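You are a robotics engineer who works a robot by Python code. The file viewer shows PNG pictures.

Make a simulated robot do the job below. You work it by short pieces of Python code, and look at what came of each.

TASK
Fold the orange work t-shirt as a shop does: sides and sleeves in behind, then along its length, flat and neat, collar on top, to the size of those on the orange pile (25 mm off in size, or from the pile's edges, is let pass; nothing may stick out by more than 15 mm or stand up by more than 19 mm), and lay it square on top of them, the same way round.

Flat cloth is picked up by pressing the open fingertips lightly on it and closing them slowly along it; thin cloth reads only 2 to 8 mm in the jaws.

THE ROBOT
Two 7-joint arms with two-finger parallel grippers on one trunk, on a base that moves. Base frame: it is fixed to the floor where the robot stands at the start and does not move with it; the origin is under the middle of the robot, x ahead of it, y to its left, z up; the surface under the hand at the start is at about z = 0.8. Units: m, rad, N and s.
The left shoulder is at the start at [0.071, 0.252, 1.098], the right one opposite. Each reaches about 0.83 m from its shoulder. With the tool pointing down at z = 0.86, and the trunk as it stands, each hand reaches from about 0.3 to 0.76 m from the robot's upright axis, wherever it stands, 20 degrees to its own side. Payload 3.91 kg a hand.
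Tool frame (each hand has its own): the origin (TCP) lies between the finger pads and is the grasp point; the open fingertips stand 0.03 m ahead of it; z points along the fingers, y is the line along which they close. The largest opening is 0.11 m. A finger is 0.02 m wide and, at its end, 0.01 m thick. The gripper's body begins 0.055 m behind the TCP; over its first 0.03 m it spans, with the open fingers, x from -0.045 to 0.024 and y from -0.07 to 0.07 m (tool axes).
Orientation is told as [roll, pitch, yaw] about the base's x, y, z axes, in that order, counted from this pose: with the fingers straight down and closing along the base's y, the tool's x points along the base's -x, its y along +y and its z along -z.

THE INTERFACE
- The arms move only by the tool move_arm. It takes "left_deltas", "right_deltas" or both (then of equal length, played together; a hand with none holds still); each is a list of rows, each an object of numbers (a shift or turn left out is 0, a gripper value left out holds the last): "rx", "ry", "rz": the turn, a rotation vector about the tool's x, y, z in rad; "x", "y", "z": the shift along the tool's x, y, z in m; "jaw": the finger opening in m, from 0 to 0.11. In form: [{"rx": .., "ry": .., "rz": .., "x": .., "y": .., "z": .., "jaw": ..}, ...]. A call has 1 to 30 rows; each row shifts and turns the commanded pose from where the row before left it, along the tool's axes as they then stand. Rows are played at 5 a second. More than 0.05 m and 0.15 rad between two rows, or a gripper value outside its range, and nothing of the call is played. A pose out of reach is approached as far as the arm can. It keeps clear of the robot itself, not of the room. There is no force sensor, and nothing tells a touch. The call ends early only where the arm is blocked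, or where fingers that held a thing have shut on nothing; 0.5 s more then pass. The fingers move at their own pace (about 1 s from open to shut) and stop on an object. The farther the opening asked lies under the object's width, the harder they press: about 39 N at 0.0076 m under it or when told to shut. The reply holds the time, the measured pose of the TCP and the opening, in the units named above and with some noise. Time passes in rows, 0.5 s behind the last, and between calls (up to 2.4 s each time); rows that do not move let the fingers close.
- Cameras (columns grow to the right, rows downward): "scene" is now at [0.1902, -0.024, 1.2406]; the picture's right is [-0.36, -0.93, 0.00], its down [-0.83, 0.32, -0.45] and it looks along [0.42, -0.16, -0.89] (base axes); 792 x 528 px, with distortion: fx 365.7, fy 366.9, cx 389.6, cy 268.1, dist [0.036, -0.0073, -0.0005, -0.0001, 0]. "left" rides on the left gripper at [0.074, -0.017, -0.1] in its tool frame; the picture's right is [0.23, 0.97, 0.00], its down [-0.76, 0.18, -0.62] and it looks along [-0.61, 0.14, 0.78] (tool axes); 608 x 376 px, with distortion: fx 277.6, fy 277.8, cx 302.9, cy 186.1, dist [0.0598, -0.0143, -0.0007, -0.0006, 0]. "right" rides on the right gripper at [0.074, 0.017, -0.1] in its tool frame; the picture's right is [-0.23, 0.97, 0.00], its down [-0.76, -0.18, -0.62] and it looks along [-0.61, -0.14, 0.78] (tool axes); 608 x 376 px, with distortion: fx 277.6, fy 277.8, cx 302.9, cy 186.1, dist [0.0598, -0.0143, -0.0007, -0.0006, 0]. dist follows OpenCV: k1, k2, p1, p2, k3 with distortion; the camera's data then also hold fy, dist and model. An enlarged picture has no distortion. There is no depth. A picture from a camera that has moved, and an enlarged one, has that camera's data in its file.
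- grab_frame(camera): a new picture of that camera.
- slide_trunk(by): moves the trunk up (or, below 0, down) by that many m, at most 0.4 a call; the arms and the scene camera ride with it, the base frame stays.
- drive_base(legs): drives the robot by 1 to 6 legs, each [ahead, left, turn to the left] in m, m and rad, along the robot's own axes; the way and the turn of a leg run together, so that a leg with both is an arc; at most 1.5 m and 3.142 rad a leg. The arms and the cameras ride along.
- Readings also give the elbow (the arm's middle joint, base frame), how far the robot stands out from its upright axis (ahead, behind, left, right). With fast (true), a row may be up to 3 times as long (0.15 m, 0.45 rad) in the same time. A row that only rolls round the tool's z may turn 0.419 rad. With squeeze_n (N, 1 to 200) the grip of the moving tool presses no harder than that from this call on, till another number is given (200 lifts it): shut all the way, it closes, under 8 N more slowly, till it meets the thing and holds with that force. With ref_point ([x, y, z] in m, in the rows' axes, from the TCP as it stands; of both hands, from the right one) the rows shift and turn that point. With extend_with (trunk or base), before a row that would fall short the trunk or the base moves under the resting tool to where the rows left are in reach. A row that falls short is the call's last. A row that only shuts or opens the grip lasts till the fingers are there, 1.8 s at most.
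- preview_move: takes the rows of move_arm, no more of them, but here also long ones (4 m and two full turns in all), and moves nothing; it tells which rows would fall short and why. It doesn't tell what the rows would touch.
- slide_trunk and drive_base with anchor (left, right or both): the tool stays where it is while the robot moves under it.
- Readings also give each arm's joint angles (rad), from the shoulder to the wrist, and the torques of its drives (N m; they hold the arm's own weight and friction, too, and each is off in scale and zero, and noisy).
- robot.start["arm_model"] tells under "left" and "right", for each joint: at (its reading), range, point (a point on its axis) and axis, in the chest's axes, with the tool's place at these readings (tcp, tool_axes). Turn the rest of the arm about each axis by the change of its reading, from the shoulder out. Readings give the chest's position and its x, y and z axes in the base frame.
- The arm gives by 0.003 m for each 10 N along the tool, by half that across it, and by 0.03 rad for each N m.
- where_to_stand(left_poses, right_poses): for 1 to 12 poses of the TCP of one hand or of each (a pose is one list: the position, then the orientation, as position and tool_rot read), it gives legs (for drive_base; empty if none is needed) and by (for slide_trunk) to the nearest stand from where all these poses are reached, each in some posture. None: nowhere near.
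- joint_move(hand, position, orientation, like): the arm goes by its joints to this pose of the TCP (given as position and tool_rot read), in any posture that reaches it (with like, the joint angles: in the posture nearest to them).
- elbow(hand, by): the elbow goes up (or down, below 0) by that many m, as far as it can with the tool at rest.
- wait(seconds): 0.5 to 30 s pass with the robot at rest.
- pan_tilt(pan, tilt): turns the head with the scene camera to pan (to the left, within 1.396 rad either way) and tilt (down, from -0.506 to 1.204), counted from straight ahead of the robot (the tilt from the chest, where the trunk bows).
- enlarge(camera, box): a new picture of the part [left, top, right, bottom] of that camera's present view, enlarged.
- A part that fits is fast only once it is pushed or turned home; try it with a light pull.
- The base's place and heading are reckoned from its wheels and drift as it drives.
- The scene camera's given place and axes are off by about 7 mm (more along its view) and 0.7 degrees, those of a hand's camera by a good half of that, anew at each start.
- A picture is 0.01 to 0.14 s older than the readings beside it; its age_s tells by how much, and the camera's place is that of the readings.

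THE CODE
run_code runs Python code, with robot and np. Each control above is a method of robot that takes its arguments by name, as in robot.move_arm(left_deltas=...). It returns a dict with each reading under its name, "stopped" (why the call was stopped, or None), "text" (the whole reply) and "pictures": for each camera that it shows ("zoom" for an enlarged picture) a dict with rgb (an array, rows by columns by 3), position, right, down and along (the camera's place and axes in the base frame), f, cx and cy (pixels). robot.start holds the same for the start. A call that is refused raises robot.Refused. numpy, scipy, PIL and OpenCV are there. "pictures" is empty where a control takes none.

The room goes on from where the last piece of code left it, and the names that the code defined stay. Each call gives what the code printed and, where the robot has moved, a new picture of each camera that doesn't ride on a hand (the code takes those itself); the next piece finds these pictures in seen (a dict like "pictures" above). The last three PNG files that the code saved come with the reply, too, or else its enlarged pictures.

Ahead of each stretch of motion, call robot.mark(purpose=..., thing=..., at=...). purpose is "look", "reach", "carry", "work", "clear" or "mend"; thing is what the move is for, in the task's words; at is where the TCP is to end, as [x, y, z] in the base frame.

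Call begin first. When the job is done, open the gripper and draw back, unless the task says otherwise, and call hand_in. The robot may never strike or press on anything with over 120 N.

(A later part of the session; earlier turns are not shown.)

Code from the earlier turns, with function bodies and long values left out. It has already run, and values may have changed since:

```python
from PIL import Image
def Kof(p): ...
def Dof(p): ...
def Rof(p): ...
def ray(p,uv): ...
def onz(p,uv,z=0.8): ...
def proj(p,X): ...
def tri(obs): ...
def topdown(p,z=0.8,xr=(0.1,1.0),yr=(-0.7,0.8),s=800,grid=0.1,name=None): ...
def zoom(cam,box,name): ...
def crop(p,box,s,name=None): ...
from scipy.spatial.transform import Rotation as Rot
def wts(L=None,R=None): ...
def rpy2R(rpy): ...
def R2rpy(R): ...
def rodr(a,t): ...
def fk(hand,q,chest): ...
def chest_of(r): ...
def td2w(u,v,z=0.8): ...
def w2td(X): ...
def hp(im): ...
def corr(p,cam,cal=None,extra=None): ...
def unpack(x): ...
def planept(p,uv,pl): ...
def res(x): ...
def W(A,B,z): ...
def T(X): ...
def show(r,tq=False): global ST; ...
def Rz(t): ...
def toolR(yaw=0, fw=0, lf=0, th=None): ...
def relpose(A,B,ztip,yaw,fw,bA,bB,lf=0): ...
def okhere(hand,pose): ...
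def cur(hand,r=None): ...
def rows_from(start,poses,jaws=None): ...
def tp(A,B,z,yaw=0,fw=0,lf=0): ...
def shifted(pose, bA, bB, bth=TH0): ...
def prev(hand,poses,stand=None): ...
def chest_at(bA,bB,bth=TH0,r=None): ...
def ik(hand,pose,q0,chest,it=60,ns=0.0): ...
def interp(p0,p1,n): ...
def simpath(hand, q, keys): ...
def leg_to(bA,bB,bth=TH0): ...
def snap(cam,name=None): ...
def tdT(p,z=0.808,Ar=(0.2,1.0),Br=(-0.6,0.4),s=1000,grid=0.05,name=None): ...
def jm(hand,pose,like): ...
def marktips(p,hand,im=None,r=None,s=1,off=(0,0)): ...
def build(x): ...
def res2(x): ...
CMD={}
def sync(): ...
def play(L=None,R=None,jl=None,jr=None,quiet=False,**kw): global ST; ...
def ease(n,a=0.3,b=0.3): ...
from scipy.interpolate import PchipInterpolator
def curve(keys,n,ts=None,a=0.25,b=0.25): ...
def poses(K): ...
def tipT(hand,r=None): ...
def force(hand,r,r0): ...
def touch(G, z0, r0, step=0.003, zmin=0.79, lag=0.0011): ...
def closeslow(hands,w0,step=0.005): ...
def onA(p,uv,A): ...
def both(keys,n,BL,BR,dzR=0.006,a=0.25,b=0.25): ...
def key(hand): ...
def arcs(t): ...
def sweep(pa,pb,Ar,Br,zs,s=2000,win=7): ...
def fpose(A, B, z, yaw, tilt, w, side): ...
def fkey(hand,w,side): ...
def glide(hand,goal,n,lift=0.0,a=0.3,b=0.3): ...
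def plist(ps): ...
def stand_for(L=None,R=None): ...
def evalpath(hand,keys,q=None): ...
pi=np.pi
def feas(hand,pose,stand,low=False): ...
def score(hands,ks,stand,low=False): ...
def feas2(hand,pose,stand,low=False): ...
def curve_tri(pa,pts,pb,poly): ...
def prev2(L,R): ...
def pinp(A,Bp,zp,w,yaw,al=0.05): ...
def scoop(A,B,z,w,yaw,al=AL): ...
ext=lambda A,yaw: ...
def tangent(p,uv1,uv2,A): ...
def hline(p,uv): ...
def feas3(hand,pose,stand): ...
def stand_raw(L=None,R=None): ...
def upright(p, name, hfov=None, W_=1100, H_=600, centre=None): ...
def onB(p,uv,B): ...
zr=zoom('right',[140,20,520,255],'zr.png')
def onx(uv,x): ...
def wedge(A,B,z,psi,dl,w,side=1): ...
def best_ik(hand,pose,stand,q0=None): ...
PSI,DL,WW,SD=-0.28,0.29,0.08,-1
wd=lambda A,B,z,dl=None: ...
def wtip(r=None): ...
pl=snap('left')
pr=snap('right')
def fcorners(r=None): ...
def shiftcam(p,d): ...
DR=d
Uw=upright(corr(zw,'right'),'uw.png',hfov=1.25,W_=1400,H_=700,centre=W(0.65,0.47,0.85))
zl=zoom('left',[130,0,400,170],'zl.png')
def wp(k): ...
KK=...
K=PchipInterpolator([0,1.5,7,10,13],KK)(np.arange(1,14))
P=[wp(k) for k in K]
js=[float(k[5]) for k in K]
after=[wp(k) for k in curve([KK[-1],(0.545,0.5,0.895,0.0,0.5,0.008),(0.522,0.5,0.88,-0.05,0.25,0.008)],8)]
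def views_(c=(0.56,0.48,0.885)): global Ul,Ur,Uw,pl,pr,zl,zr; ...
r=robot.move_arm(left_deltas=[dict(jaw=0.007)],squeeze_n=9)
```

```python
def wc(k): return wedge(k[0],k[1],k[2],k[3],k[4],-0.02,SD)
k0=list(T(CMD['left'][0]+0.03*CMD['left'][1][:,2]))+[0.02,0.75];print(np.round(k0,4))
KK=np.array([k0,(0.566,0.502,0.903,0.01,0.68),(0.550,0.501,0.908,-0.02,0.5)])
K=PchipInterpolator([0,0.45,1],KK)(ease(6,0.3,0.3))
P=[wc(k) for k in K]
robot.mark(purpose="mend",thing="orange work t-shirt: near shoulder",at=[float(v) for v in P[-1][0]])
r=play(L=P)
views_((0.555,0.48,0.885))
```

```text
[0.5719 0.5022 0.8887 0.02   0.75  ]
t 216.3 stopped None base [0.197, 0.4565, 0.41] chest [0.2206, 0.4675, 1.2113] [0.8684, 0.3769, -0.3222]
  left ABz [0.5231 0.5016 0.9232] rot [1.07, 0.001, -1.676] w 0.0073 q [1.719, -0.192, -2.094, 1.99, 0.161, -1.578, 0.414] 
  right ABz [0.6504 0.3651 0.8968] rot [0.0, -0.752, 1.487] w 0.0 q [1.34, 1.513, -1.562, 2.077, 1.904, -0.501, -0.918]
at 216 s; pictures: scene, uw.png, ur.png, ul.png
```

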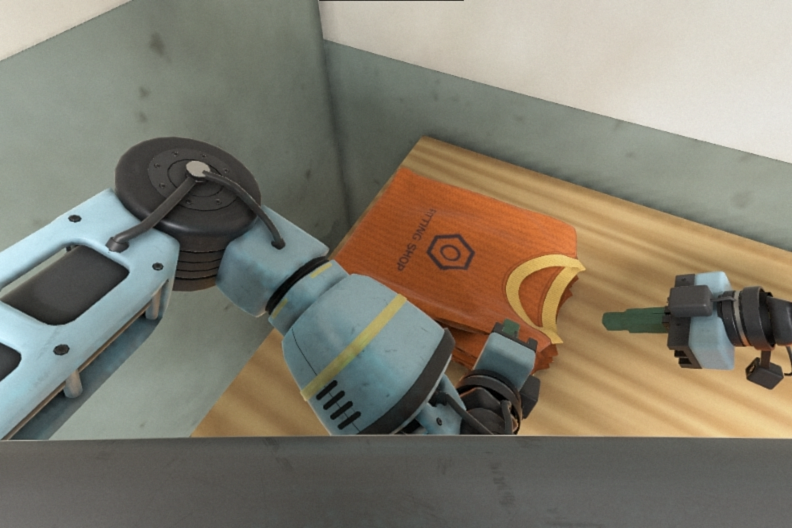

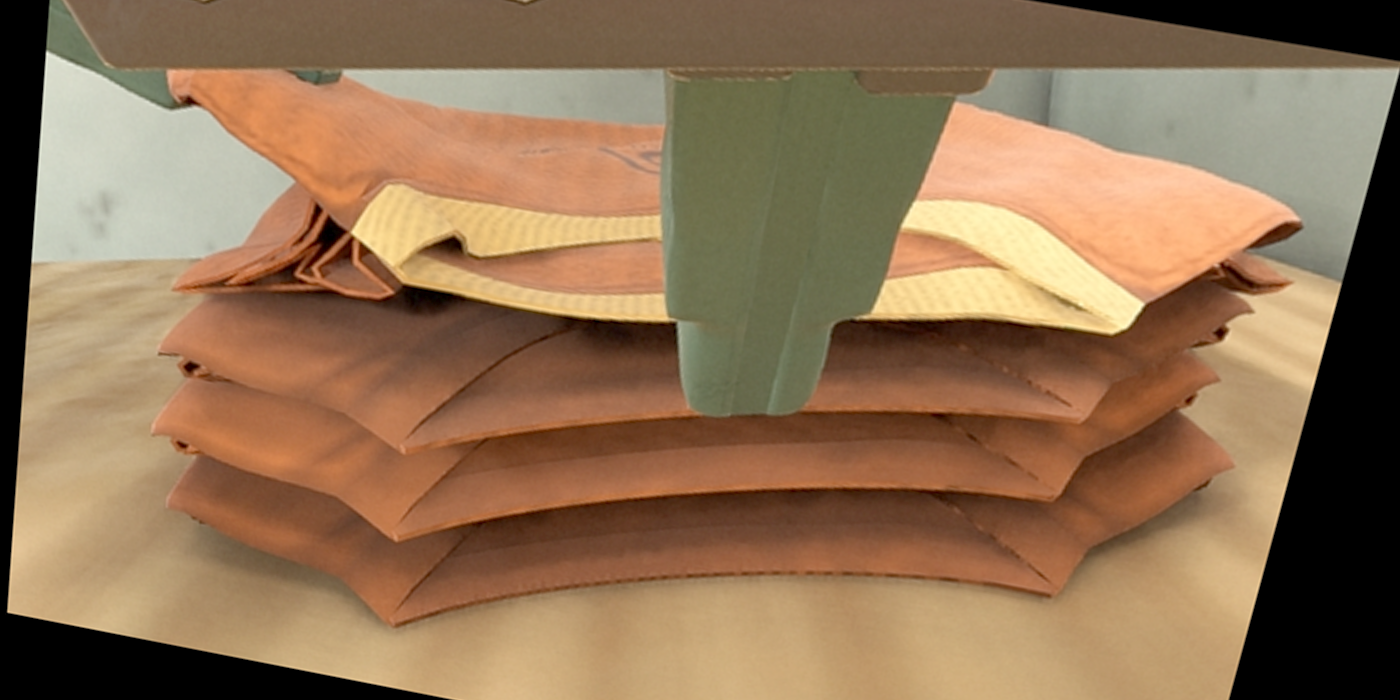

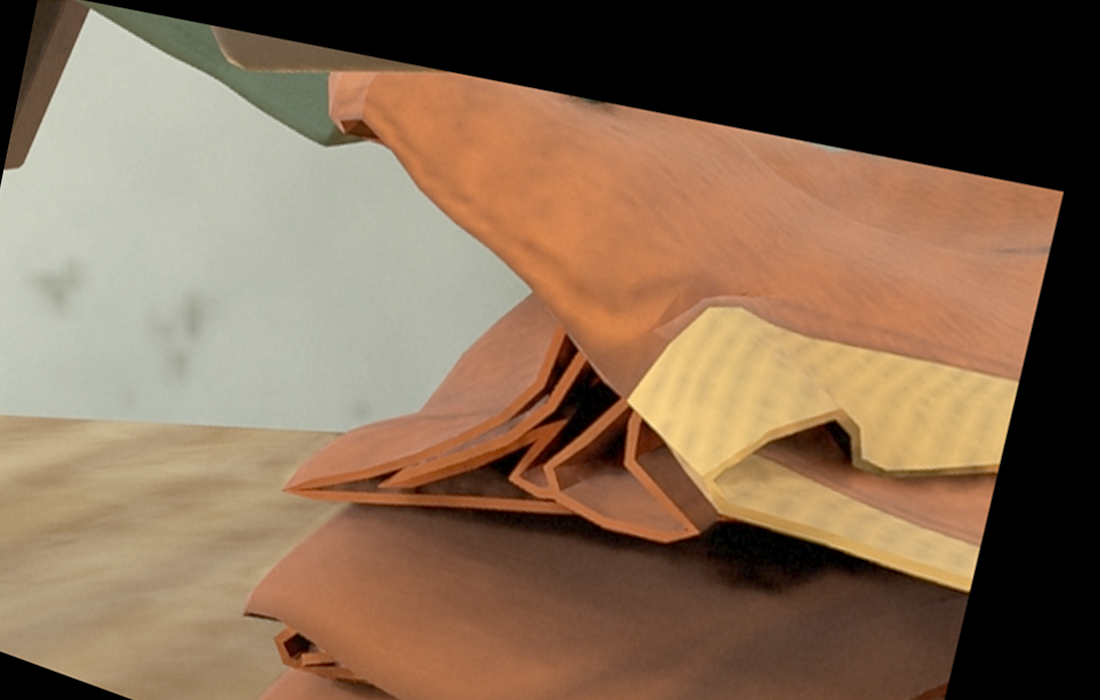

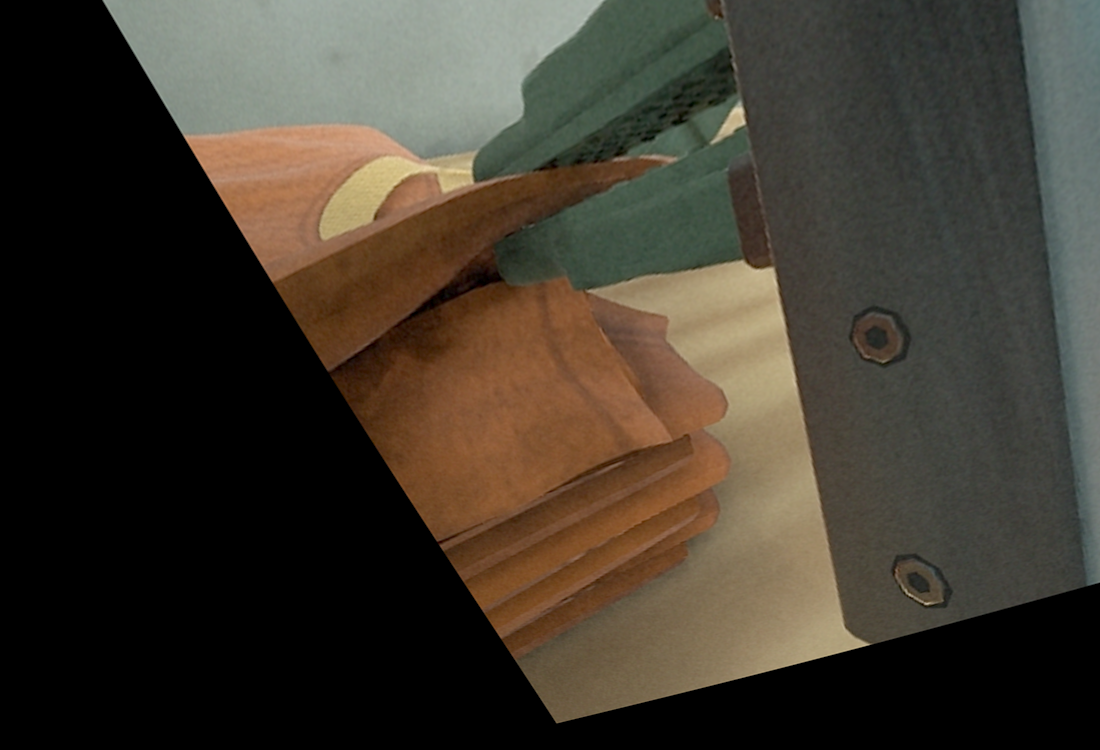

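```python
z2=zoom('right',[385,105,475,161],'z2.png')
U3=upright(corr(z2,'right'),'u3.png',hfov=0.28,W_=1300,H_=900,centre=W(0.565,0.47,0.872))
zs=zoom('scene',[440,250,620,400],'zs.png')
zl=zoom('left',[130,0,400,170],'zl.png')
Uz=upright(corr(zl,'left'),'uz.png',hfov=0.9,W_=1100,H_=1000,centre=W(0.55,0.50,0.885))
Image.fromarray(U3['rgb']).save('u3.png');Image.fromarray(zs['rgb']).save('zs.png');Image.fromarray(Uz['rgb']).save('uz.png')
```

```text
at 216 s; pictures: u3.png, zs.png, uz.png
```

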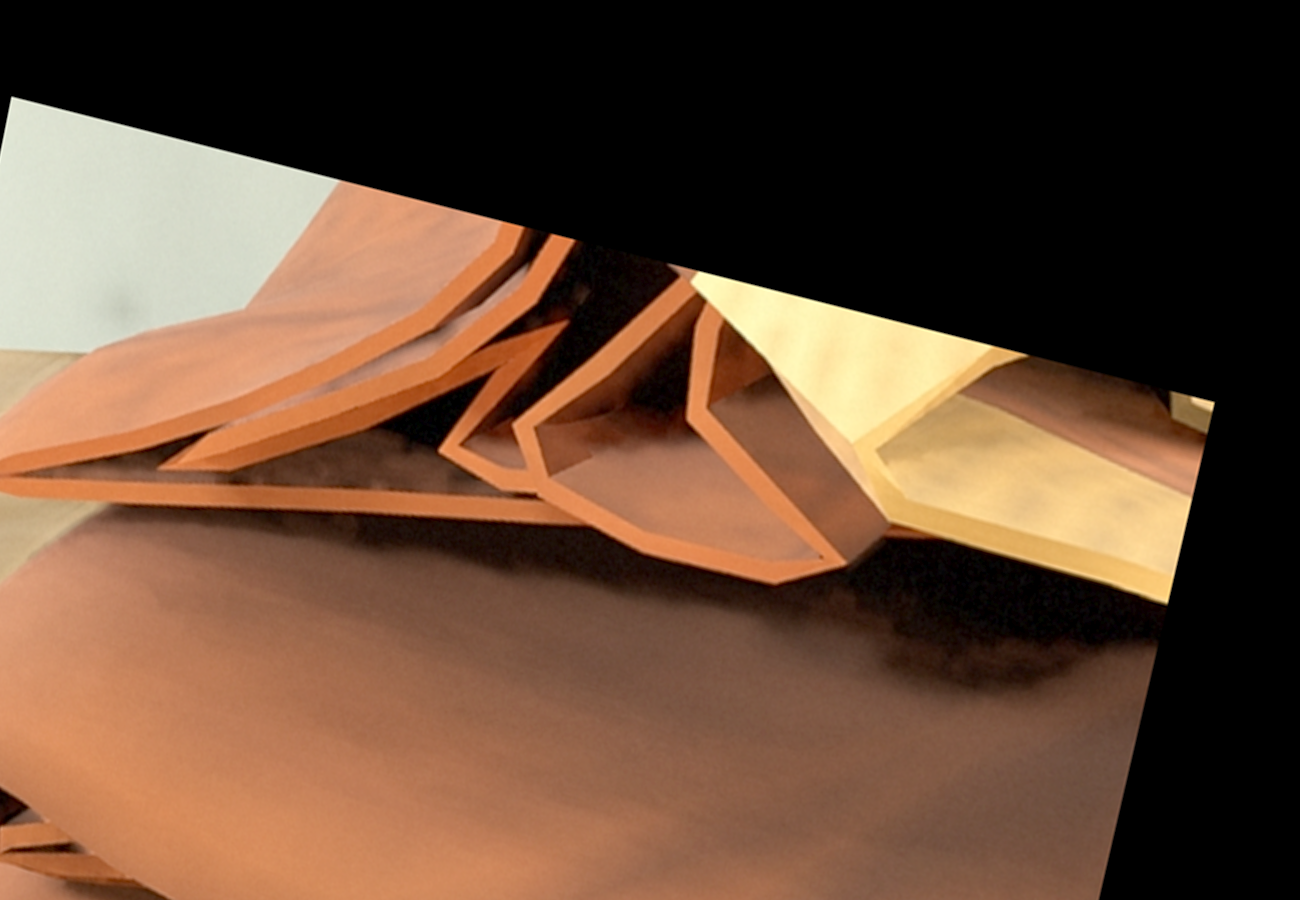

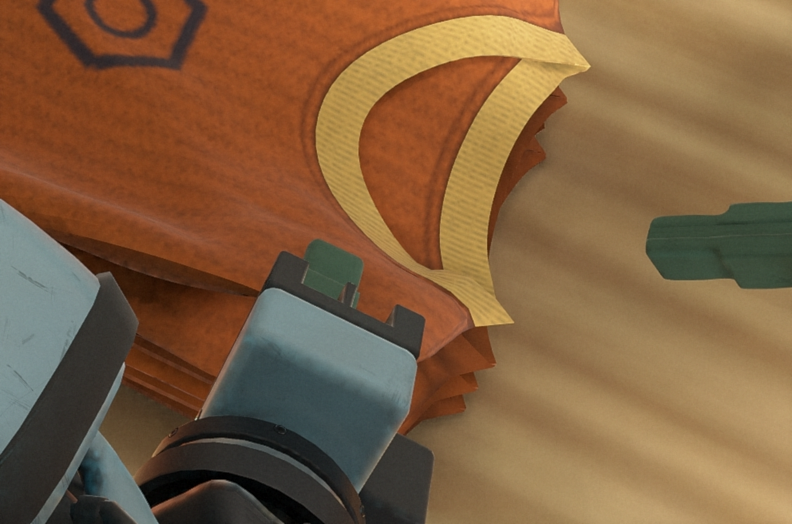

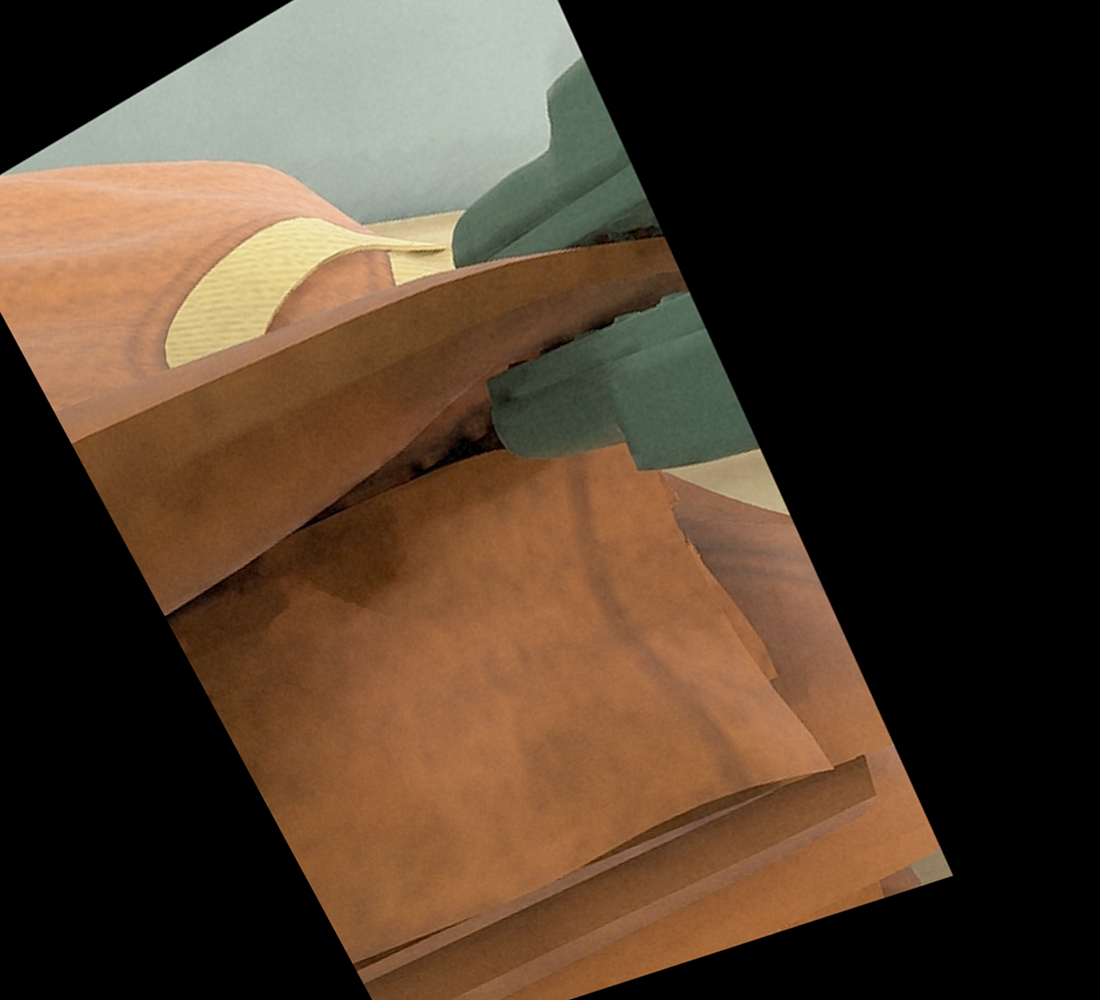

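```python
U3old=U3
for nm,a in [('seam',(845,565)),('low',(775,580)),('left wall',(520,430)),('kink',(695,415)),('body edge',(570,515))]:
    print(nm,np.round(onB(U3,a,0.46),4),np.round(onB(U3,a,0.478),4))
kl=[0.550,0.501,0.908,-0.02,0.5]
PL_=[wc(k) for k in PchipInterpolator([0,1],np.array([kl,(0.556,0.504,0.934,-0.02,0.55)]))(ease(8,0.3,0.3))]
LF=pi/2-0.44
kr=key('right');print(np.round(kr,3))
PR_=poses(curve([kr,(0.578,0.405,0.870,pi/2,0,LF)],8))
print(prev2(PL_,PR_)[:200])
print(prev('right',PR_+poses([(0.575,0.44,0.87,pi/2,0,LF),(0.575,0.475,0.87,pi/2,0,LF),(0.62,0.485,0.875,pi/2,0,LF)]))[:200])
p=PR_[-1];print(np.round(T(p[0]+p[1]@np.array([0.074,0.017,-0.1])),3))
```

```text
seam [0.5782 0.46   0.8688] [0.5739 0.478  0.8644]
low [0.5745 0.46   0.8678] [0.5699 0.478  0.8633]
left wall [0.5609 0.46   0.8748] [0.5552 0.478  0.871 ]
kink [0.5703 0.46   0.8761] [0.5653 0.478  0.8724]
body edge [0.5636 0.46   0.8705] [0.5581 0.478  0.8663]
[ 0.65   0.386  0.875  1.573 -0.002  0.752]
every row is in reach
every row is in reach
[0.561 0.256 0.858]
at 216 s; pictures: scene
```

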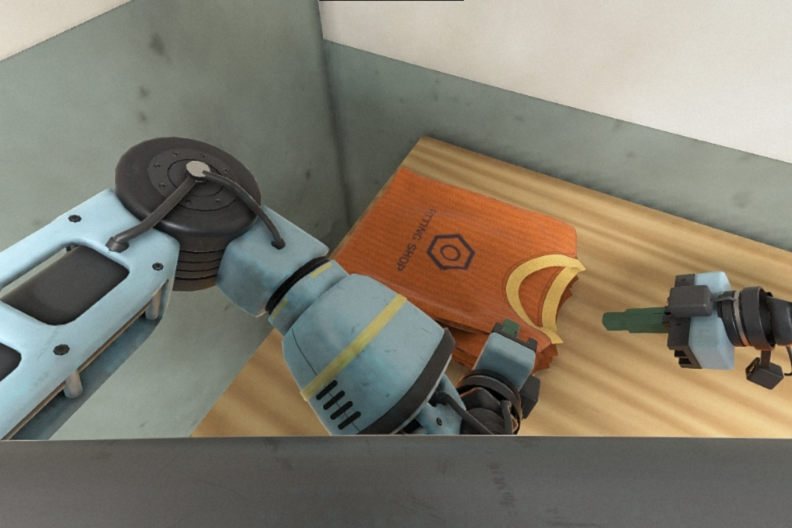

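```python
robot.mark(purpose="mend",thing="orange work t-shirt: loose corner of the hem's near flap",at=[float(v) for v in PR_[-1][0]])
r=play(L=PL_,R=PR_,jr=0.045,squeeze_n=9)
def views2_(c=(0.575,0.47,0.872),hf=0.55):
    global pl,pr,zr,Ur,Ul,Uw
    pl=snap('left');pr=snap('right')
    uv=proj(corr(pr,'right'),W(*c))[0];hw=95
    zr=zoom('right',[int(uv[0]-hw),int(max(0,uv[1]-hw*0.62)),int(uv[0]+hw),int(max(0,uv[1]-hw*0.62)+hw*1.24)],'zr.png')
    Uw=upright(corr(pr,'right'),'uw.png',hfov=1.5,W_=1300,H_=700,centre=W(0.61,0.47,0.865))
    Ur=upright(corr(zr,'right'),'ur.png',hfov=hf,W_=1200,H_=800,centre=W(*c))
    Ul=upright(corr(pl,'left'),'ul.png',hfov=1.5,W_=1100,H_=750,centre=W(0.55,0.49,0.88))
views2_()
```

```text
t 220.8 stopped None base [0.197, 0.4565, 0.41] chest [0.2202, 0.4673, 1.213] [0.8697, 0.3775, -0.3182]
  left ABz [0.53   0.5049 0.9503] rot [1.026, 0.002, -1.677] w 0.0073 q [1.766, -0.159, -2.012, 2.023, 0.258, -1.552, 0.358] 
  right ABz [0.5778 0.3779 0.8829] rot [-0.007, -1.129, 1.489] w 0.0447 q [-0.314, 1.002, 0.11, 2.133, 1.97, -0.658, -1.335]
at 221 s; pictures: scene, uw.png, ur.png, ul.png
```

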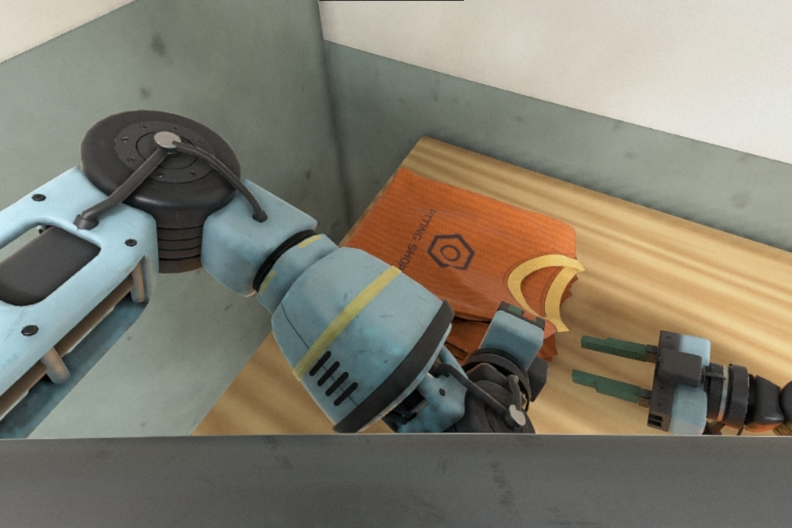

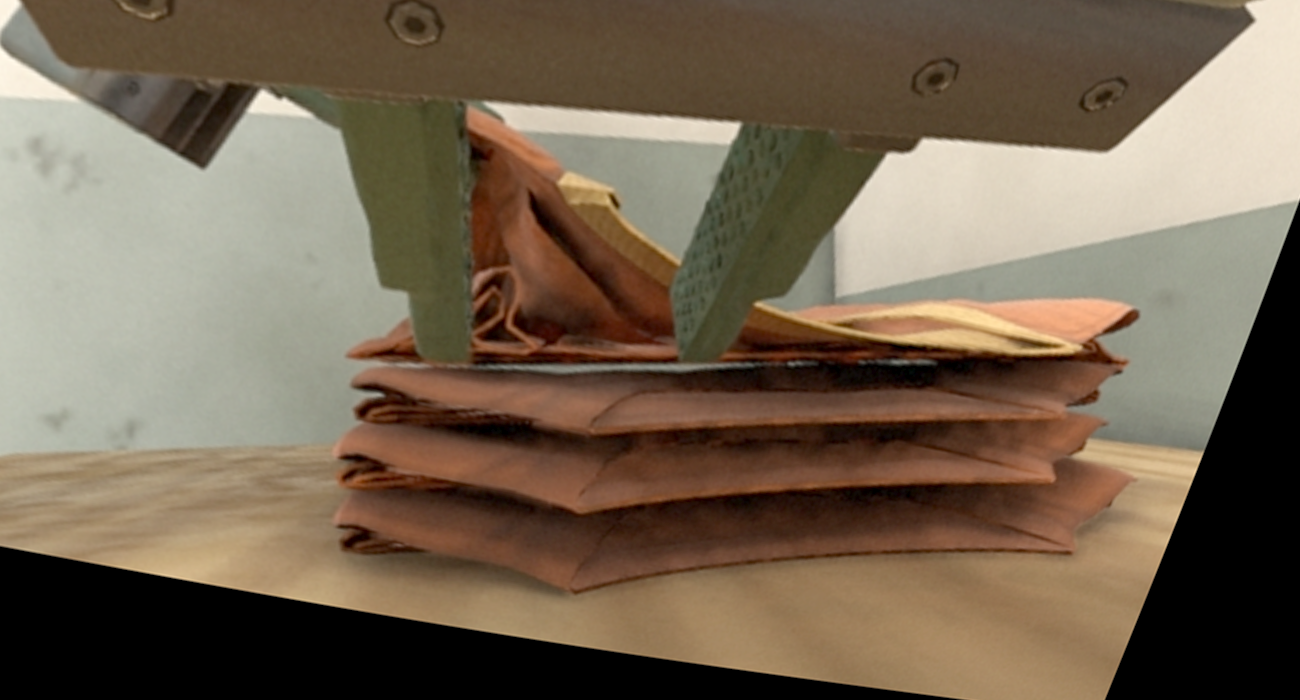

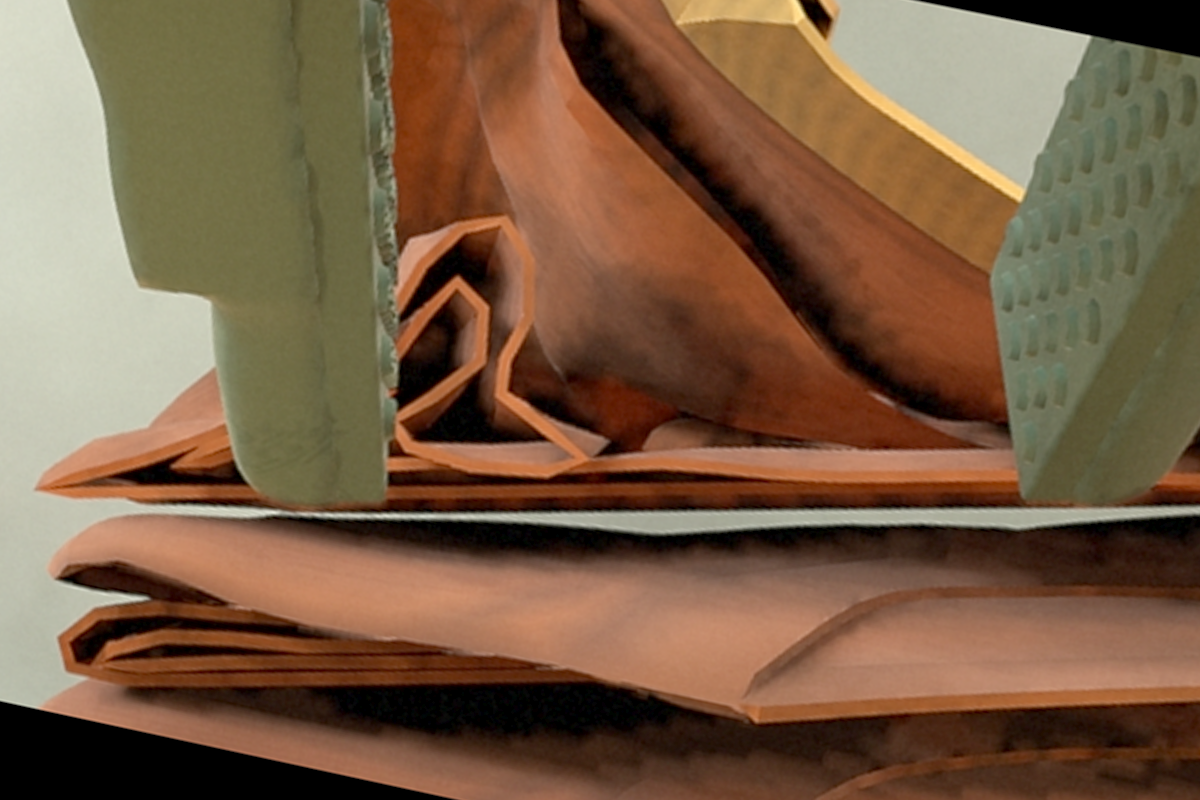

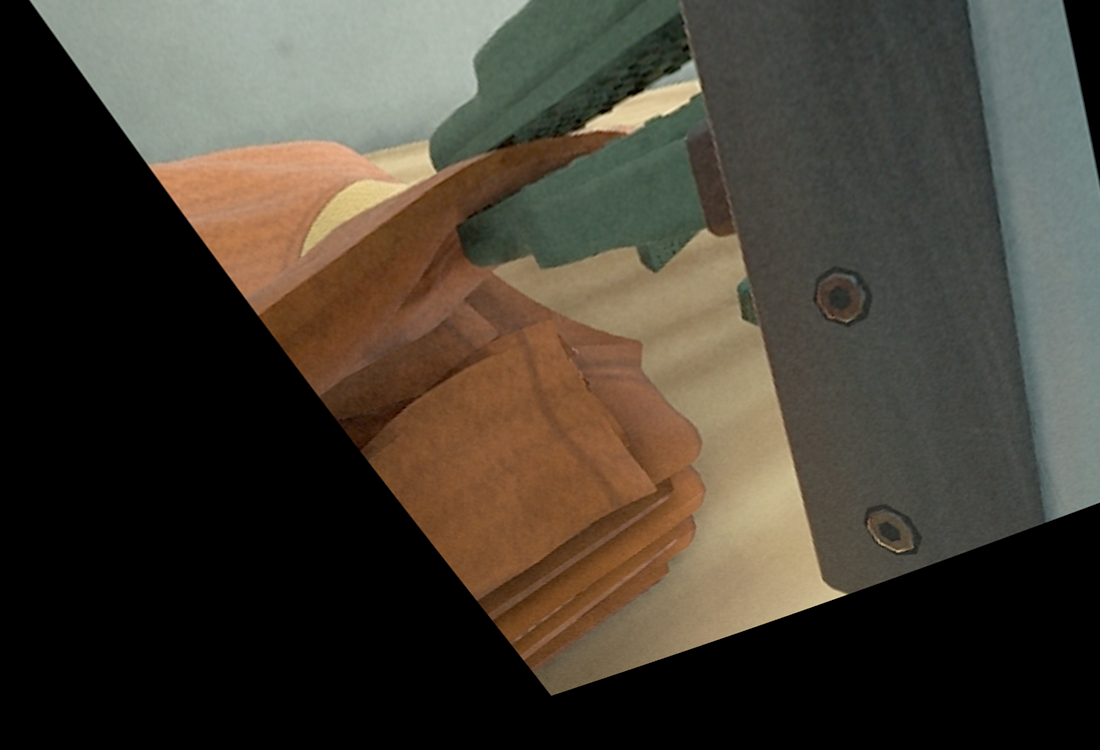

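```python
print(ST['right_elbow'],T(np.array(ST['right_elbow'])))
for nm,a,b in [('seam',(845,565),(588,457)),('low',(775,582),(545,475)),('left wall',(517,428),(398,420)),('kink',(692,415),(500,396)),('inner fold',(163,467),(172,468)),('low2',(645,552),(470,470))]:
    X,e=tri([(U3old,a),(Ur,b)]);print(nm,np.round(T(X),4),e)
U7=shiftcam(Ul,-DR)
for nm,a,b in [('hem fold',(655,490),(37,490)),('omega top',(552,320),(470,222))]:
    X,e=tri([(U7,a),(Ur,b)]);print(nm,np.round(T(X),4),e)
for nm,a,Bv in [('hem bottom',(700,503),0.478),('back top',(650,460),0.478),('box',(700,510),0.5),('omega top',(510,218),0.465),('wall',(533,300),0.465),('sleeve foot',(620,440),0.51)]:
    print(nm,np.round(onB(Ur,a,Bv),4))
p,R=cur('right');Cf=np.array([p+R@np.array([x,y,0.03]) for x,y in((0.01,0.0223),(0.01,-0.0223),(-0.01,-0.0223),(-0.01,0.0223))]);print(np.round([T(c) for c in Cf],4),np.round(proj(Ur,Cf)))
```

```text
[0.3761, -0.047, 1.047] [ 0.3787514  -0.01440793  1.047     ]
seam [0.5744 0.4743 0.8658] [array([-6.4, -7.9]), array([3.4, 3.9])]
low [0.5699 0.4766 0.8639] [array([-5.7, -7. ]), array([3. , 3.5])]
left wall [0.5538 0.4815 0.8703] [array([-0.3, -0.4]), array([0.2, 0.2])]
kink [0.565  0.4778 0.8726] [array([-3.1, -3.8]), array([1.7, 1.9])]
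inner fold [0.5287 0.4897 0.8651] [array([-2.9, -3.2]), array([1.6, 1.7])]
low2 [0.5619 0.4788 0.8646] [array([-4.8, -5.8]), array([2.6, 3. ])]
hem fold [0.5151 0.4875 0.8631] [array([2.6, 2.5]), array([ 8.1, -3.2])]
omega top [0.5618 0.4867 0.8931] [array([0.3, 1.2]), array([ 1.8, -2.6])]
hem bottom [0.5864 0.478  0.8613]
back top [0.581 0.478 0.866]
box [0.5891 0.5    0.8607]
omega top [0.5654 0.465  0.8903]
wall [0.5678 0.465  0.8819]
sleeve foot [0.5805 0.51   0.8693]
[[0.5556 0.4008 0.861 ]
 [0.6002 0.4007 0.8611]
 [0.6001 0.4093 0.8792]
 [0.5555 0.4093 0.879 ]] [[ 400.  501.]
 [1019.  499.]
 [ 986.  265.]
 [ 403.  261.]]
at 221 s; pictures: none, as the robot has not moved
```

```python
def re(A,B,z,lf=None):
    lf=LF if lf is None else lf;R=toolR(pi/2,0,lf);return W(A,B,z)-R@np.array([0.01,0,0.03]),R
def retip(r=None):
    p,R=cur('right',r);return T(p+R@np.array([0.01,0,0.03]))
KK=np.array([(0.578,0.4007,0.861),(0.582,0.425,0.869),(0.583,0.465,0.874),(0.581,0.482,0.874),(0.575,0.484,0.872),(0.575,0.484,0.867)])
K=PchipInterpolator([0,3,5.5,7,8.5,10],KK)(np.arange(1,11))
P=[re(*k) for k in K]
robot.mark(purpose="mend",thing="orange work t-shirt: loose corner of the hem's near flap",at=[float(v) for v in P[-1][0]])
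r=play(R=P,jr=0.0,quiet=True,squeeze_n=40);print(np.round(retip(),4),r['right_width'],r['left_width']);r0=r
views2_()
```

```text
[0.5753 0.4846 0.8669] 0.0 0.0073
at 223 s; pictures: scene, uw.png, ur.png, ul.png
```

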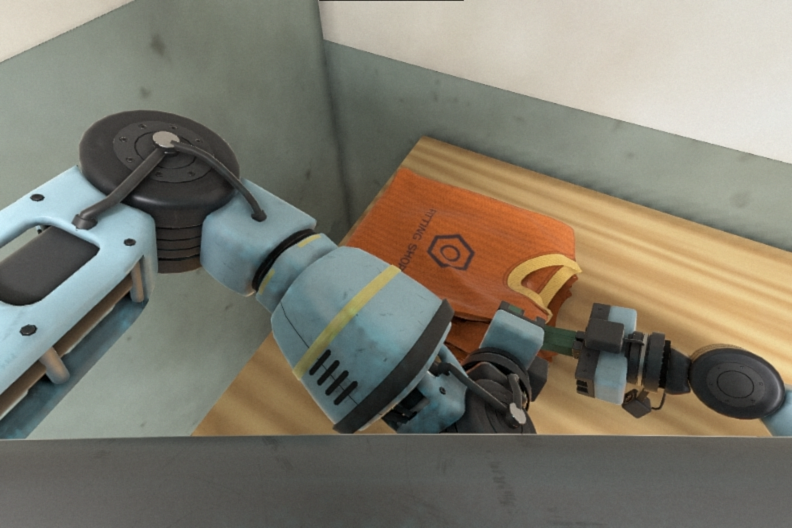

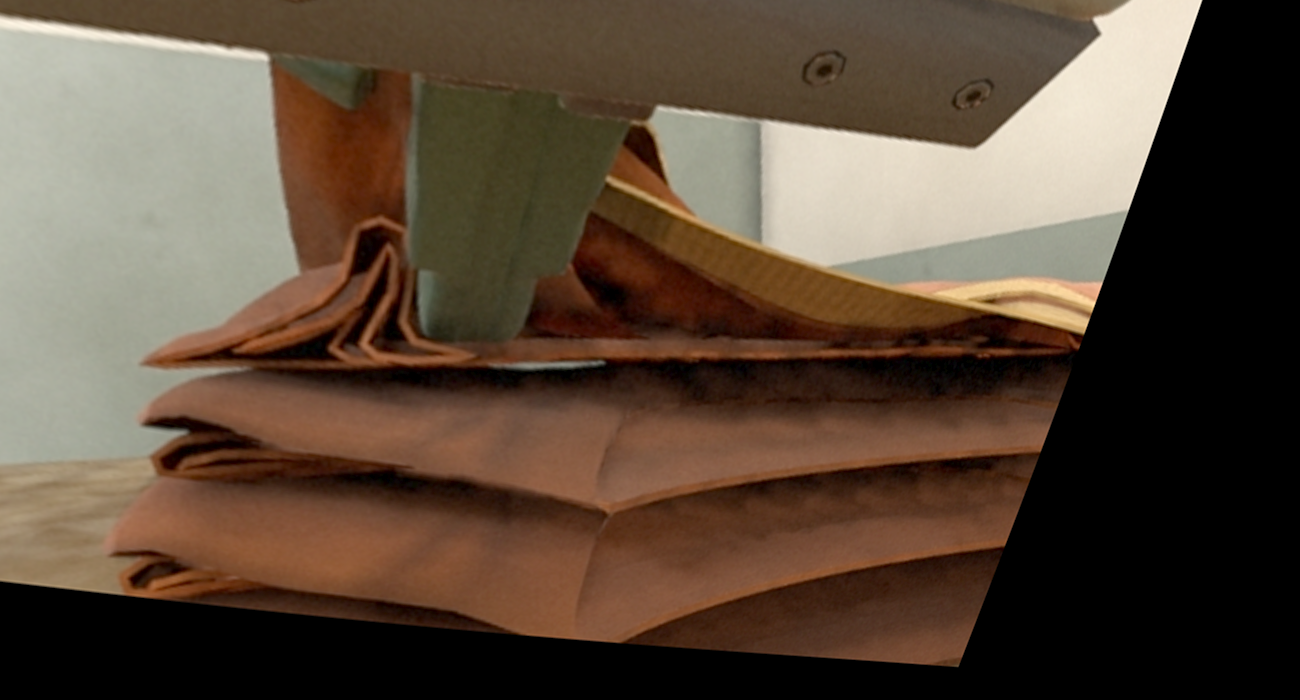

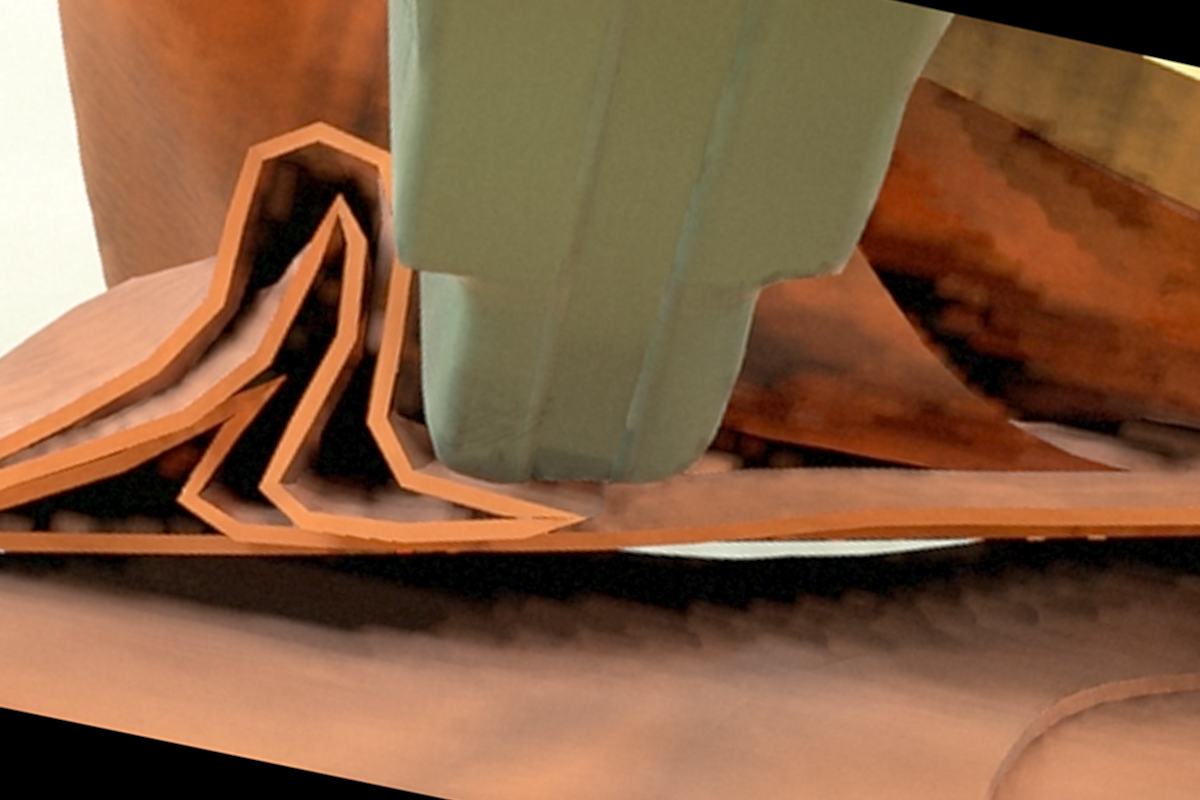

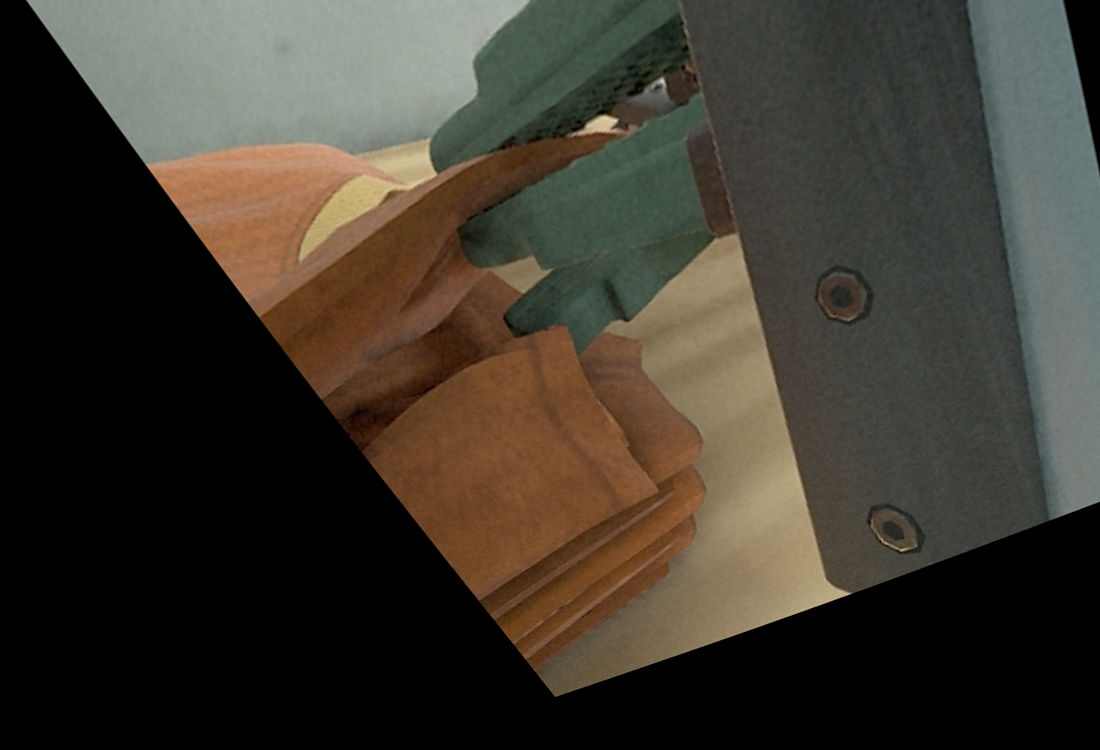

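```python
robot.mark(purpose="mend",thing="orange work t-shirt: loose corner of the hem's near flap",at=[float(v) for v in re(0.605,0.484,0.864)[0]])
z=0.864
r=play(R=[re(0.575,0.484,z)],quiet=True);F=force('right',r,r0);print(np.round(retip(),4),np.round(F,1))
if retip()[2]-z<0.0005 and F[2]<1.5:
    z-=0.0012;r=play(R=[re(0.575,0.484,z)],quiet=True);F=force('right',r,r0);print(np.round(retip(),4),np.round(F,1))
if F[2]<6:
    r=play(R=[re(0.575+0.028*t,0.484+0.002*t,z) for t in ease(6,0.3,0.3)],quiet=True);print(np.round(retip(),4),np.round(force('right',r,r0),1))
views2_()
```

```text
[0.5752 0.4846 0.865 ] [1.7 3.8 1.2]
[0.6027 0.4861 0.8649] [-1.6 -0.1  1.3]
at 225 s; pictures: scene, uw.png, ur.png, ul.png
```

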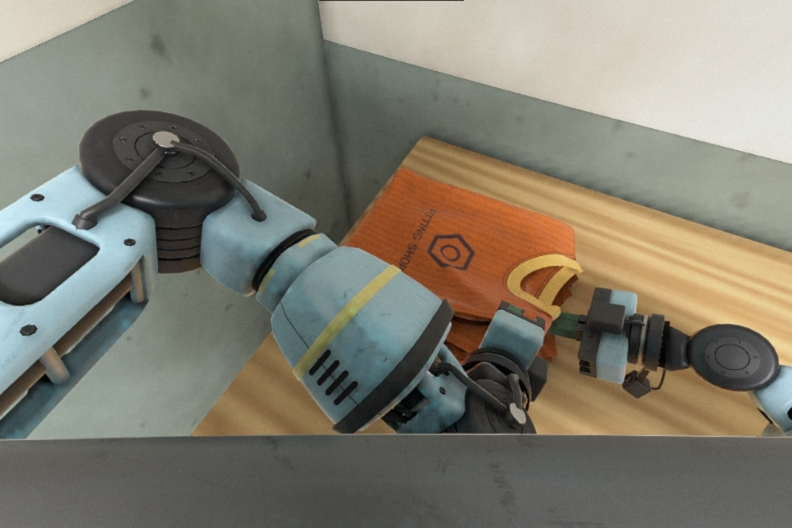

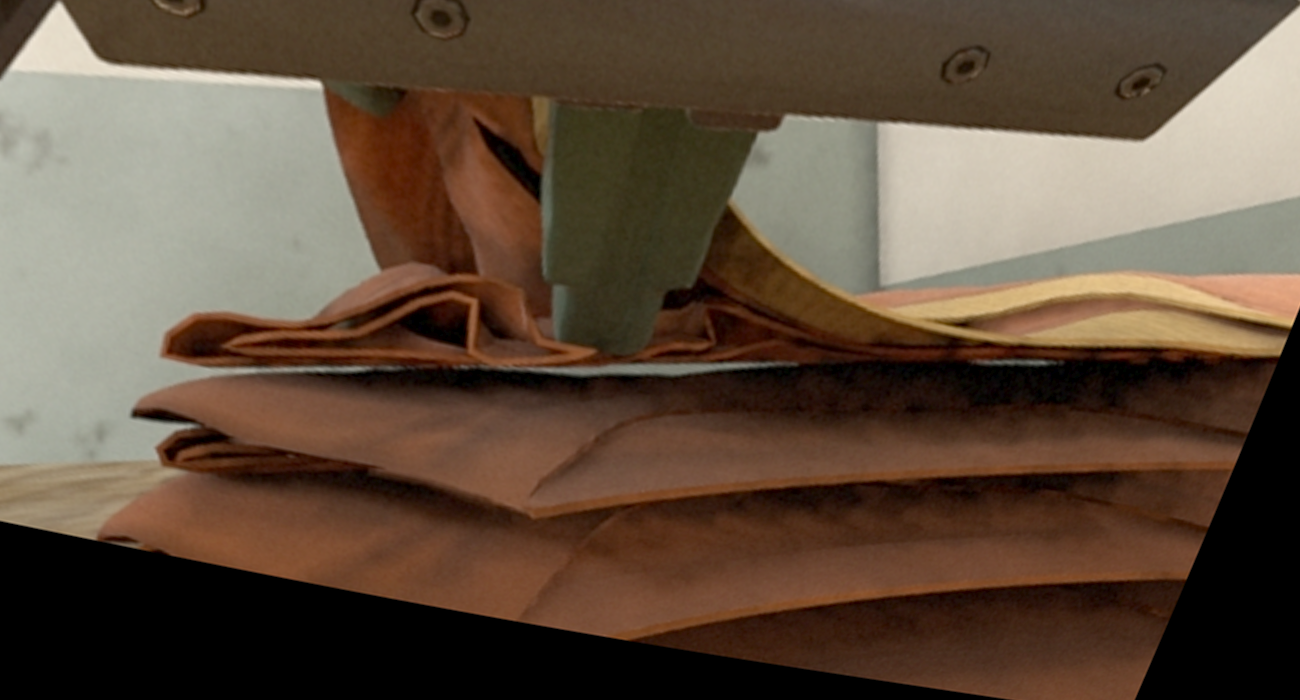

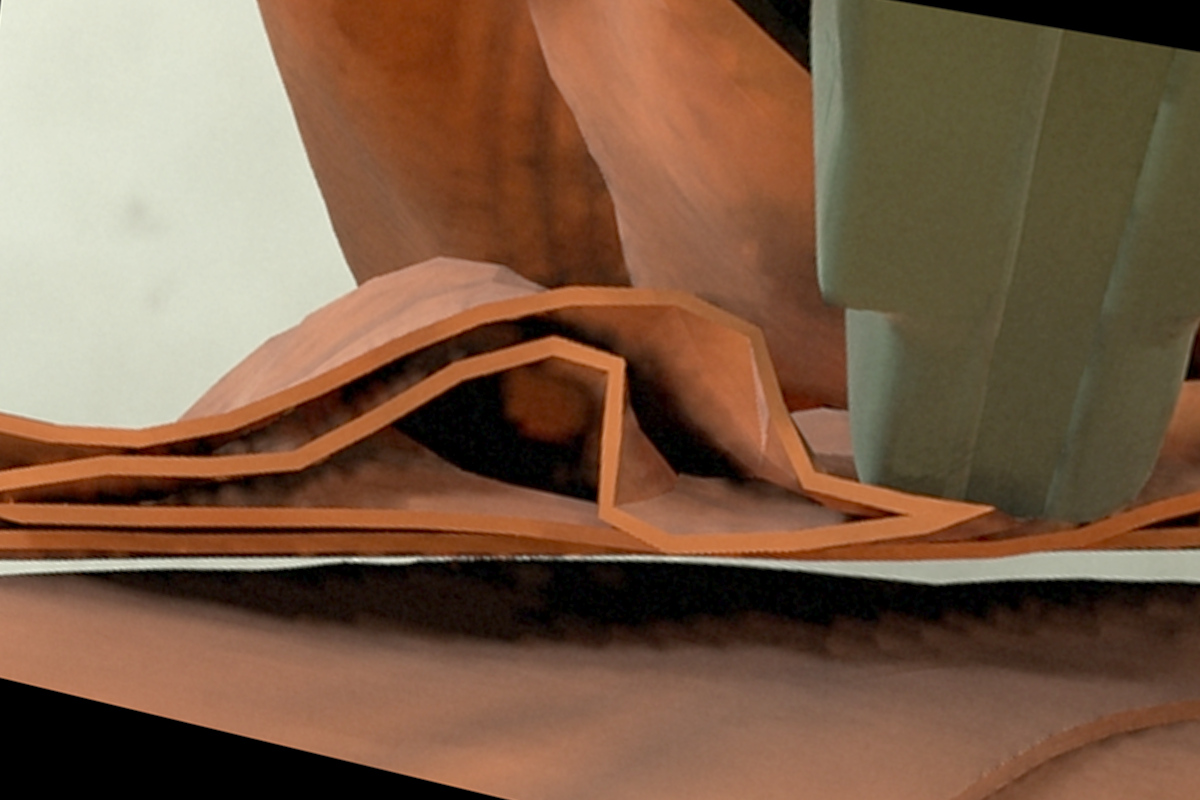

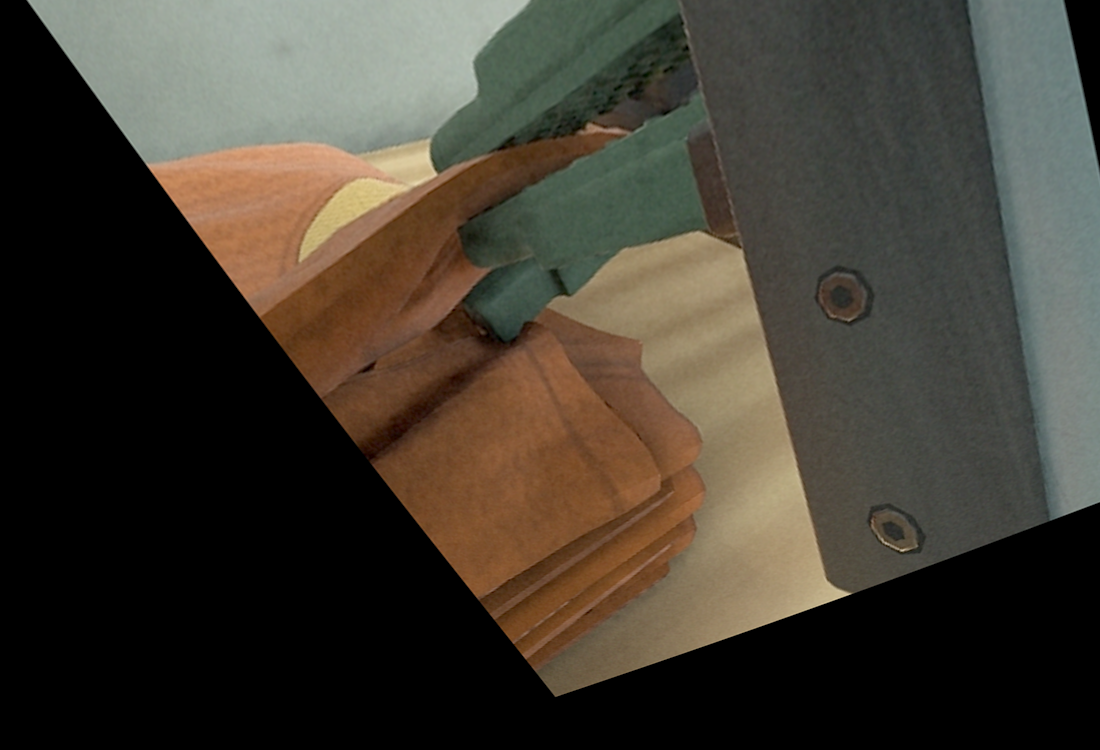

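```python
robot.mark(purpose="mend",thing="orange work t-shirt: loose corner of the hem's near flap",at=[float(v) for v in re(0.614,0.487,0.864)[0]])
r=play(R=[re(0.603+0.011*t,0.486+0.001*t,z) for t in ease(3,0.3,0.3)],quiet=True);print(np.round(retip(),4),np.round(force('right',r,r0),1))
views2_((0.575,0.48,0.872),0.9)
```

```text
[0.6142 0.4871 0.8647] [-0.1  2.8 -1.7]
at 226 s; pictures: scene, uw.png, ur.png, ul.png
```

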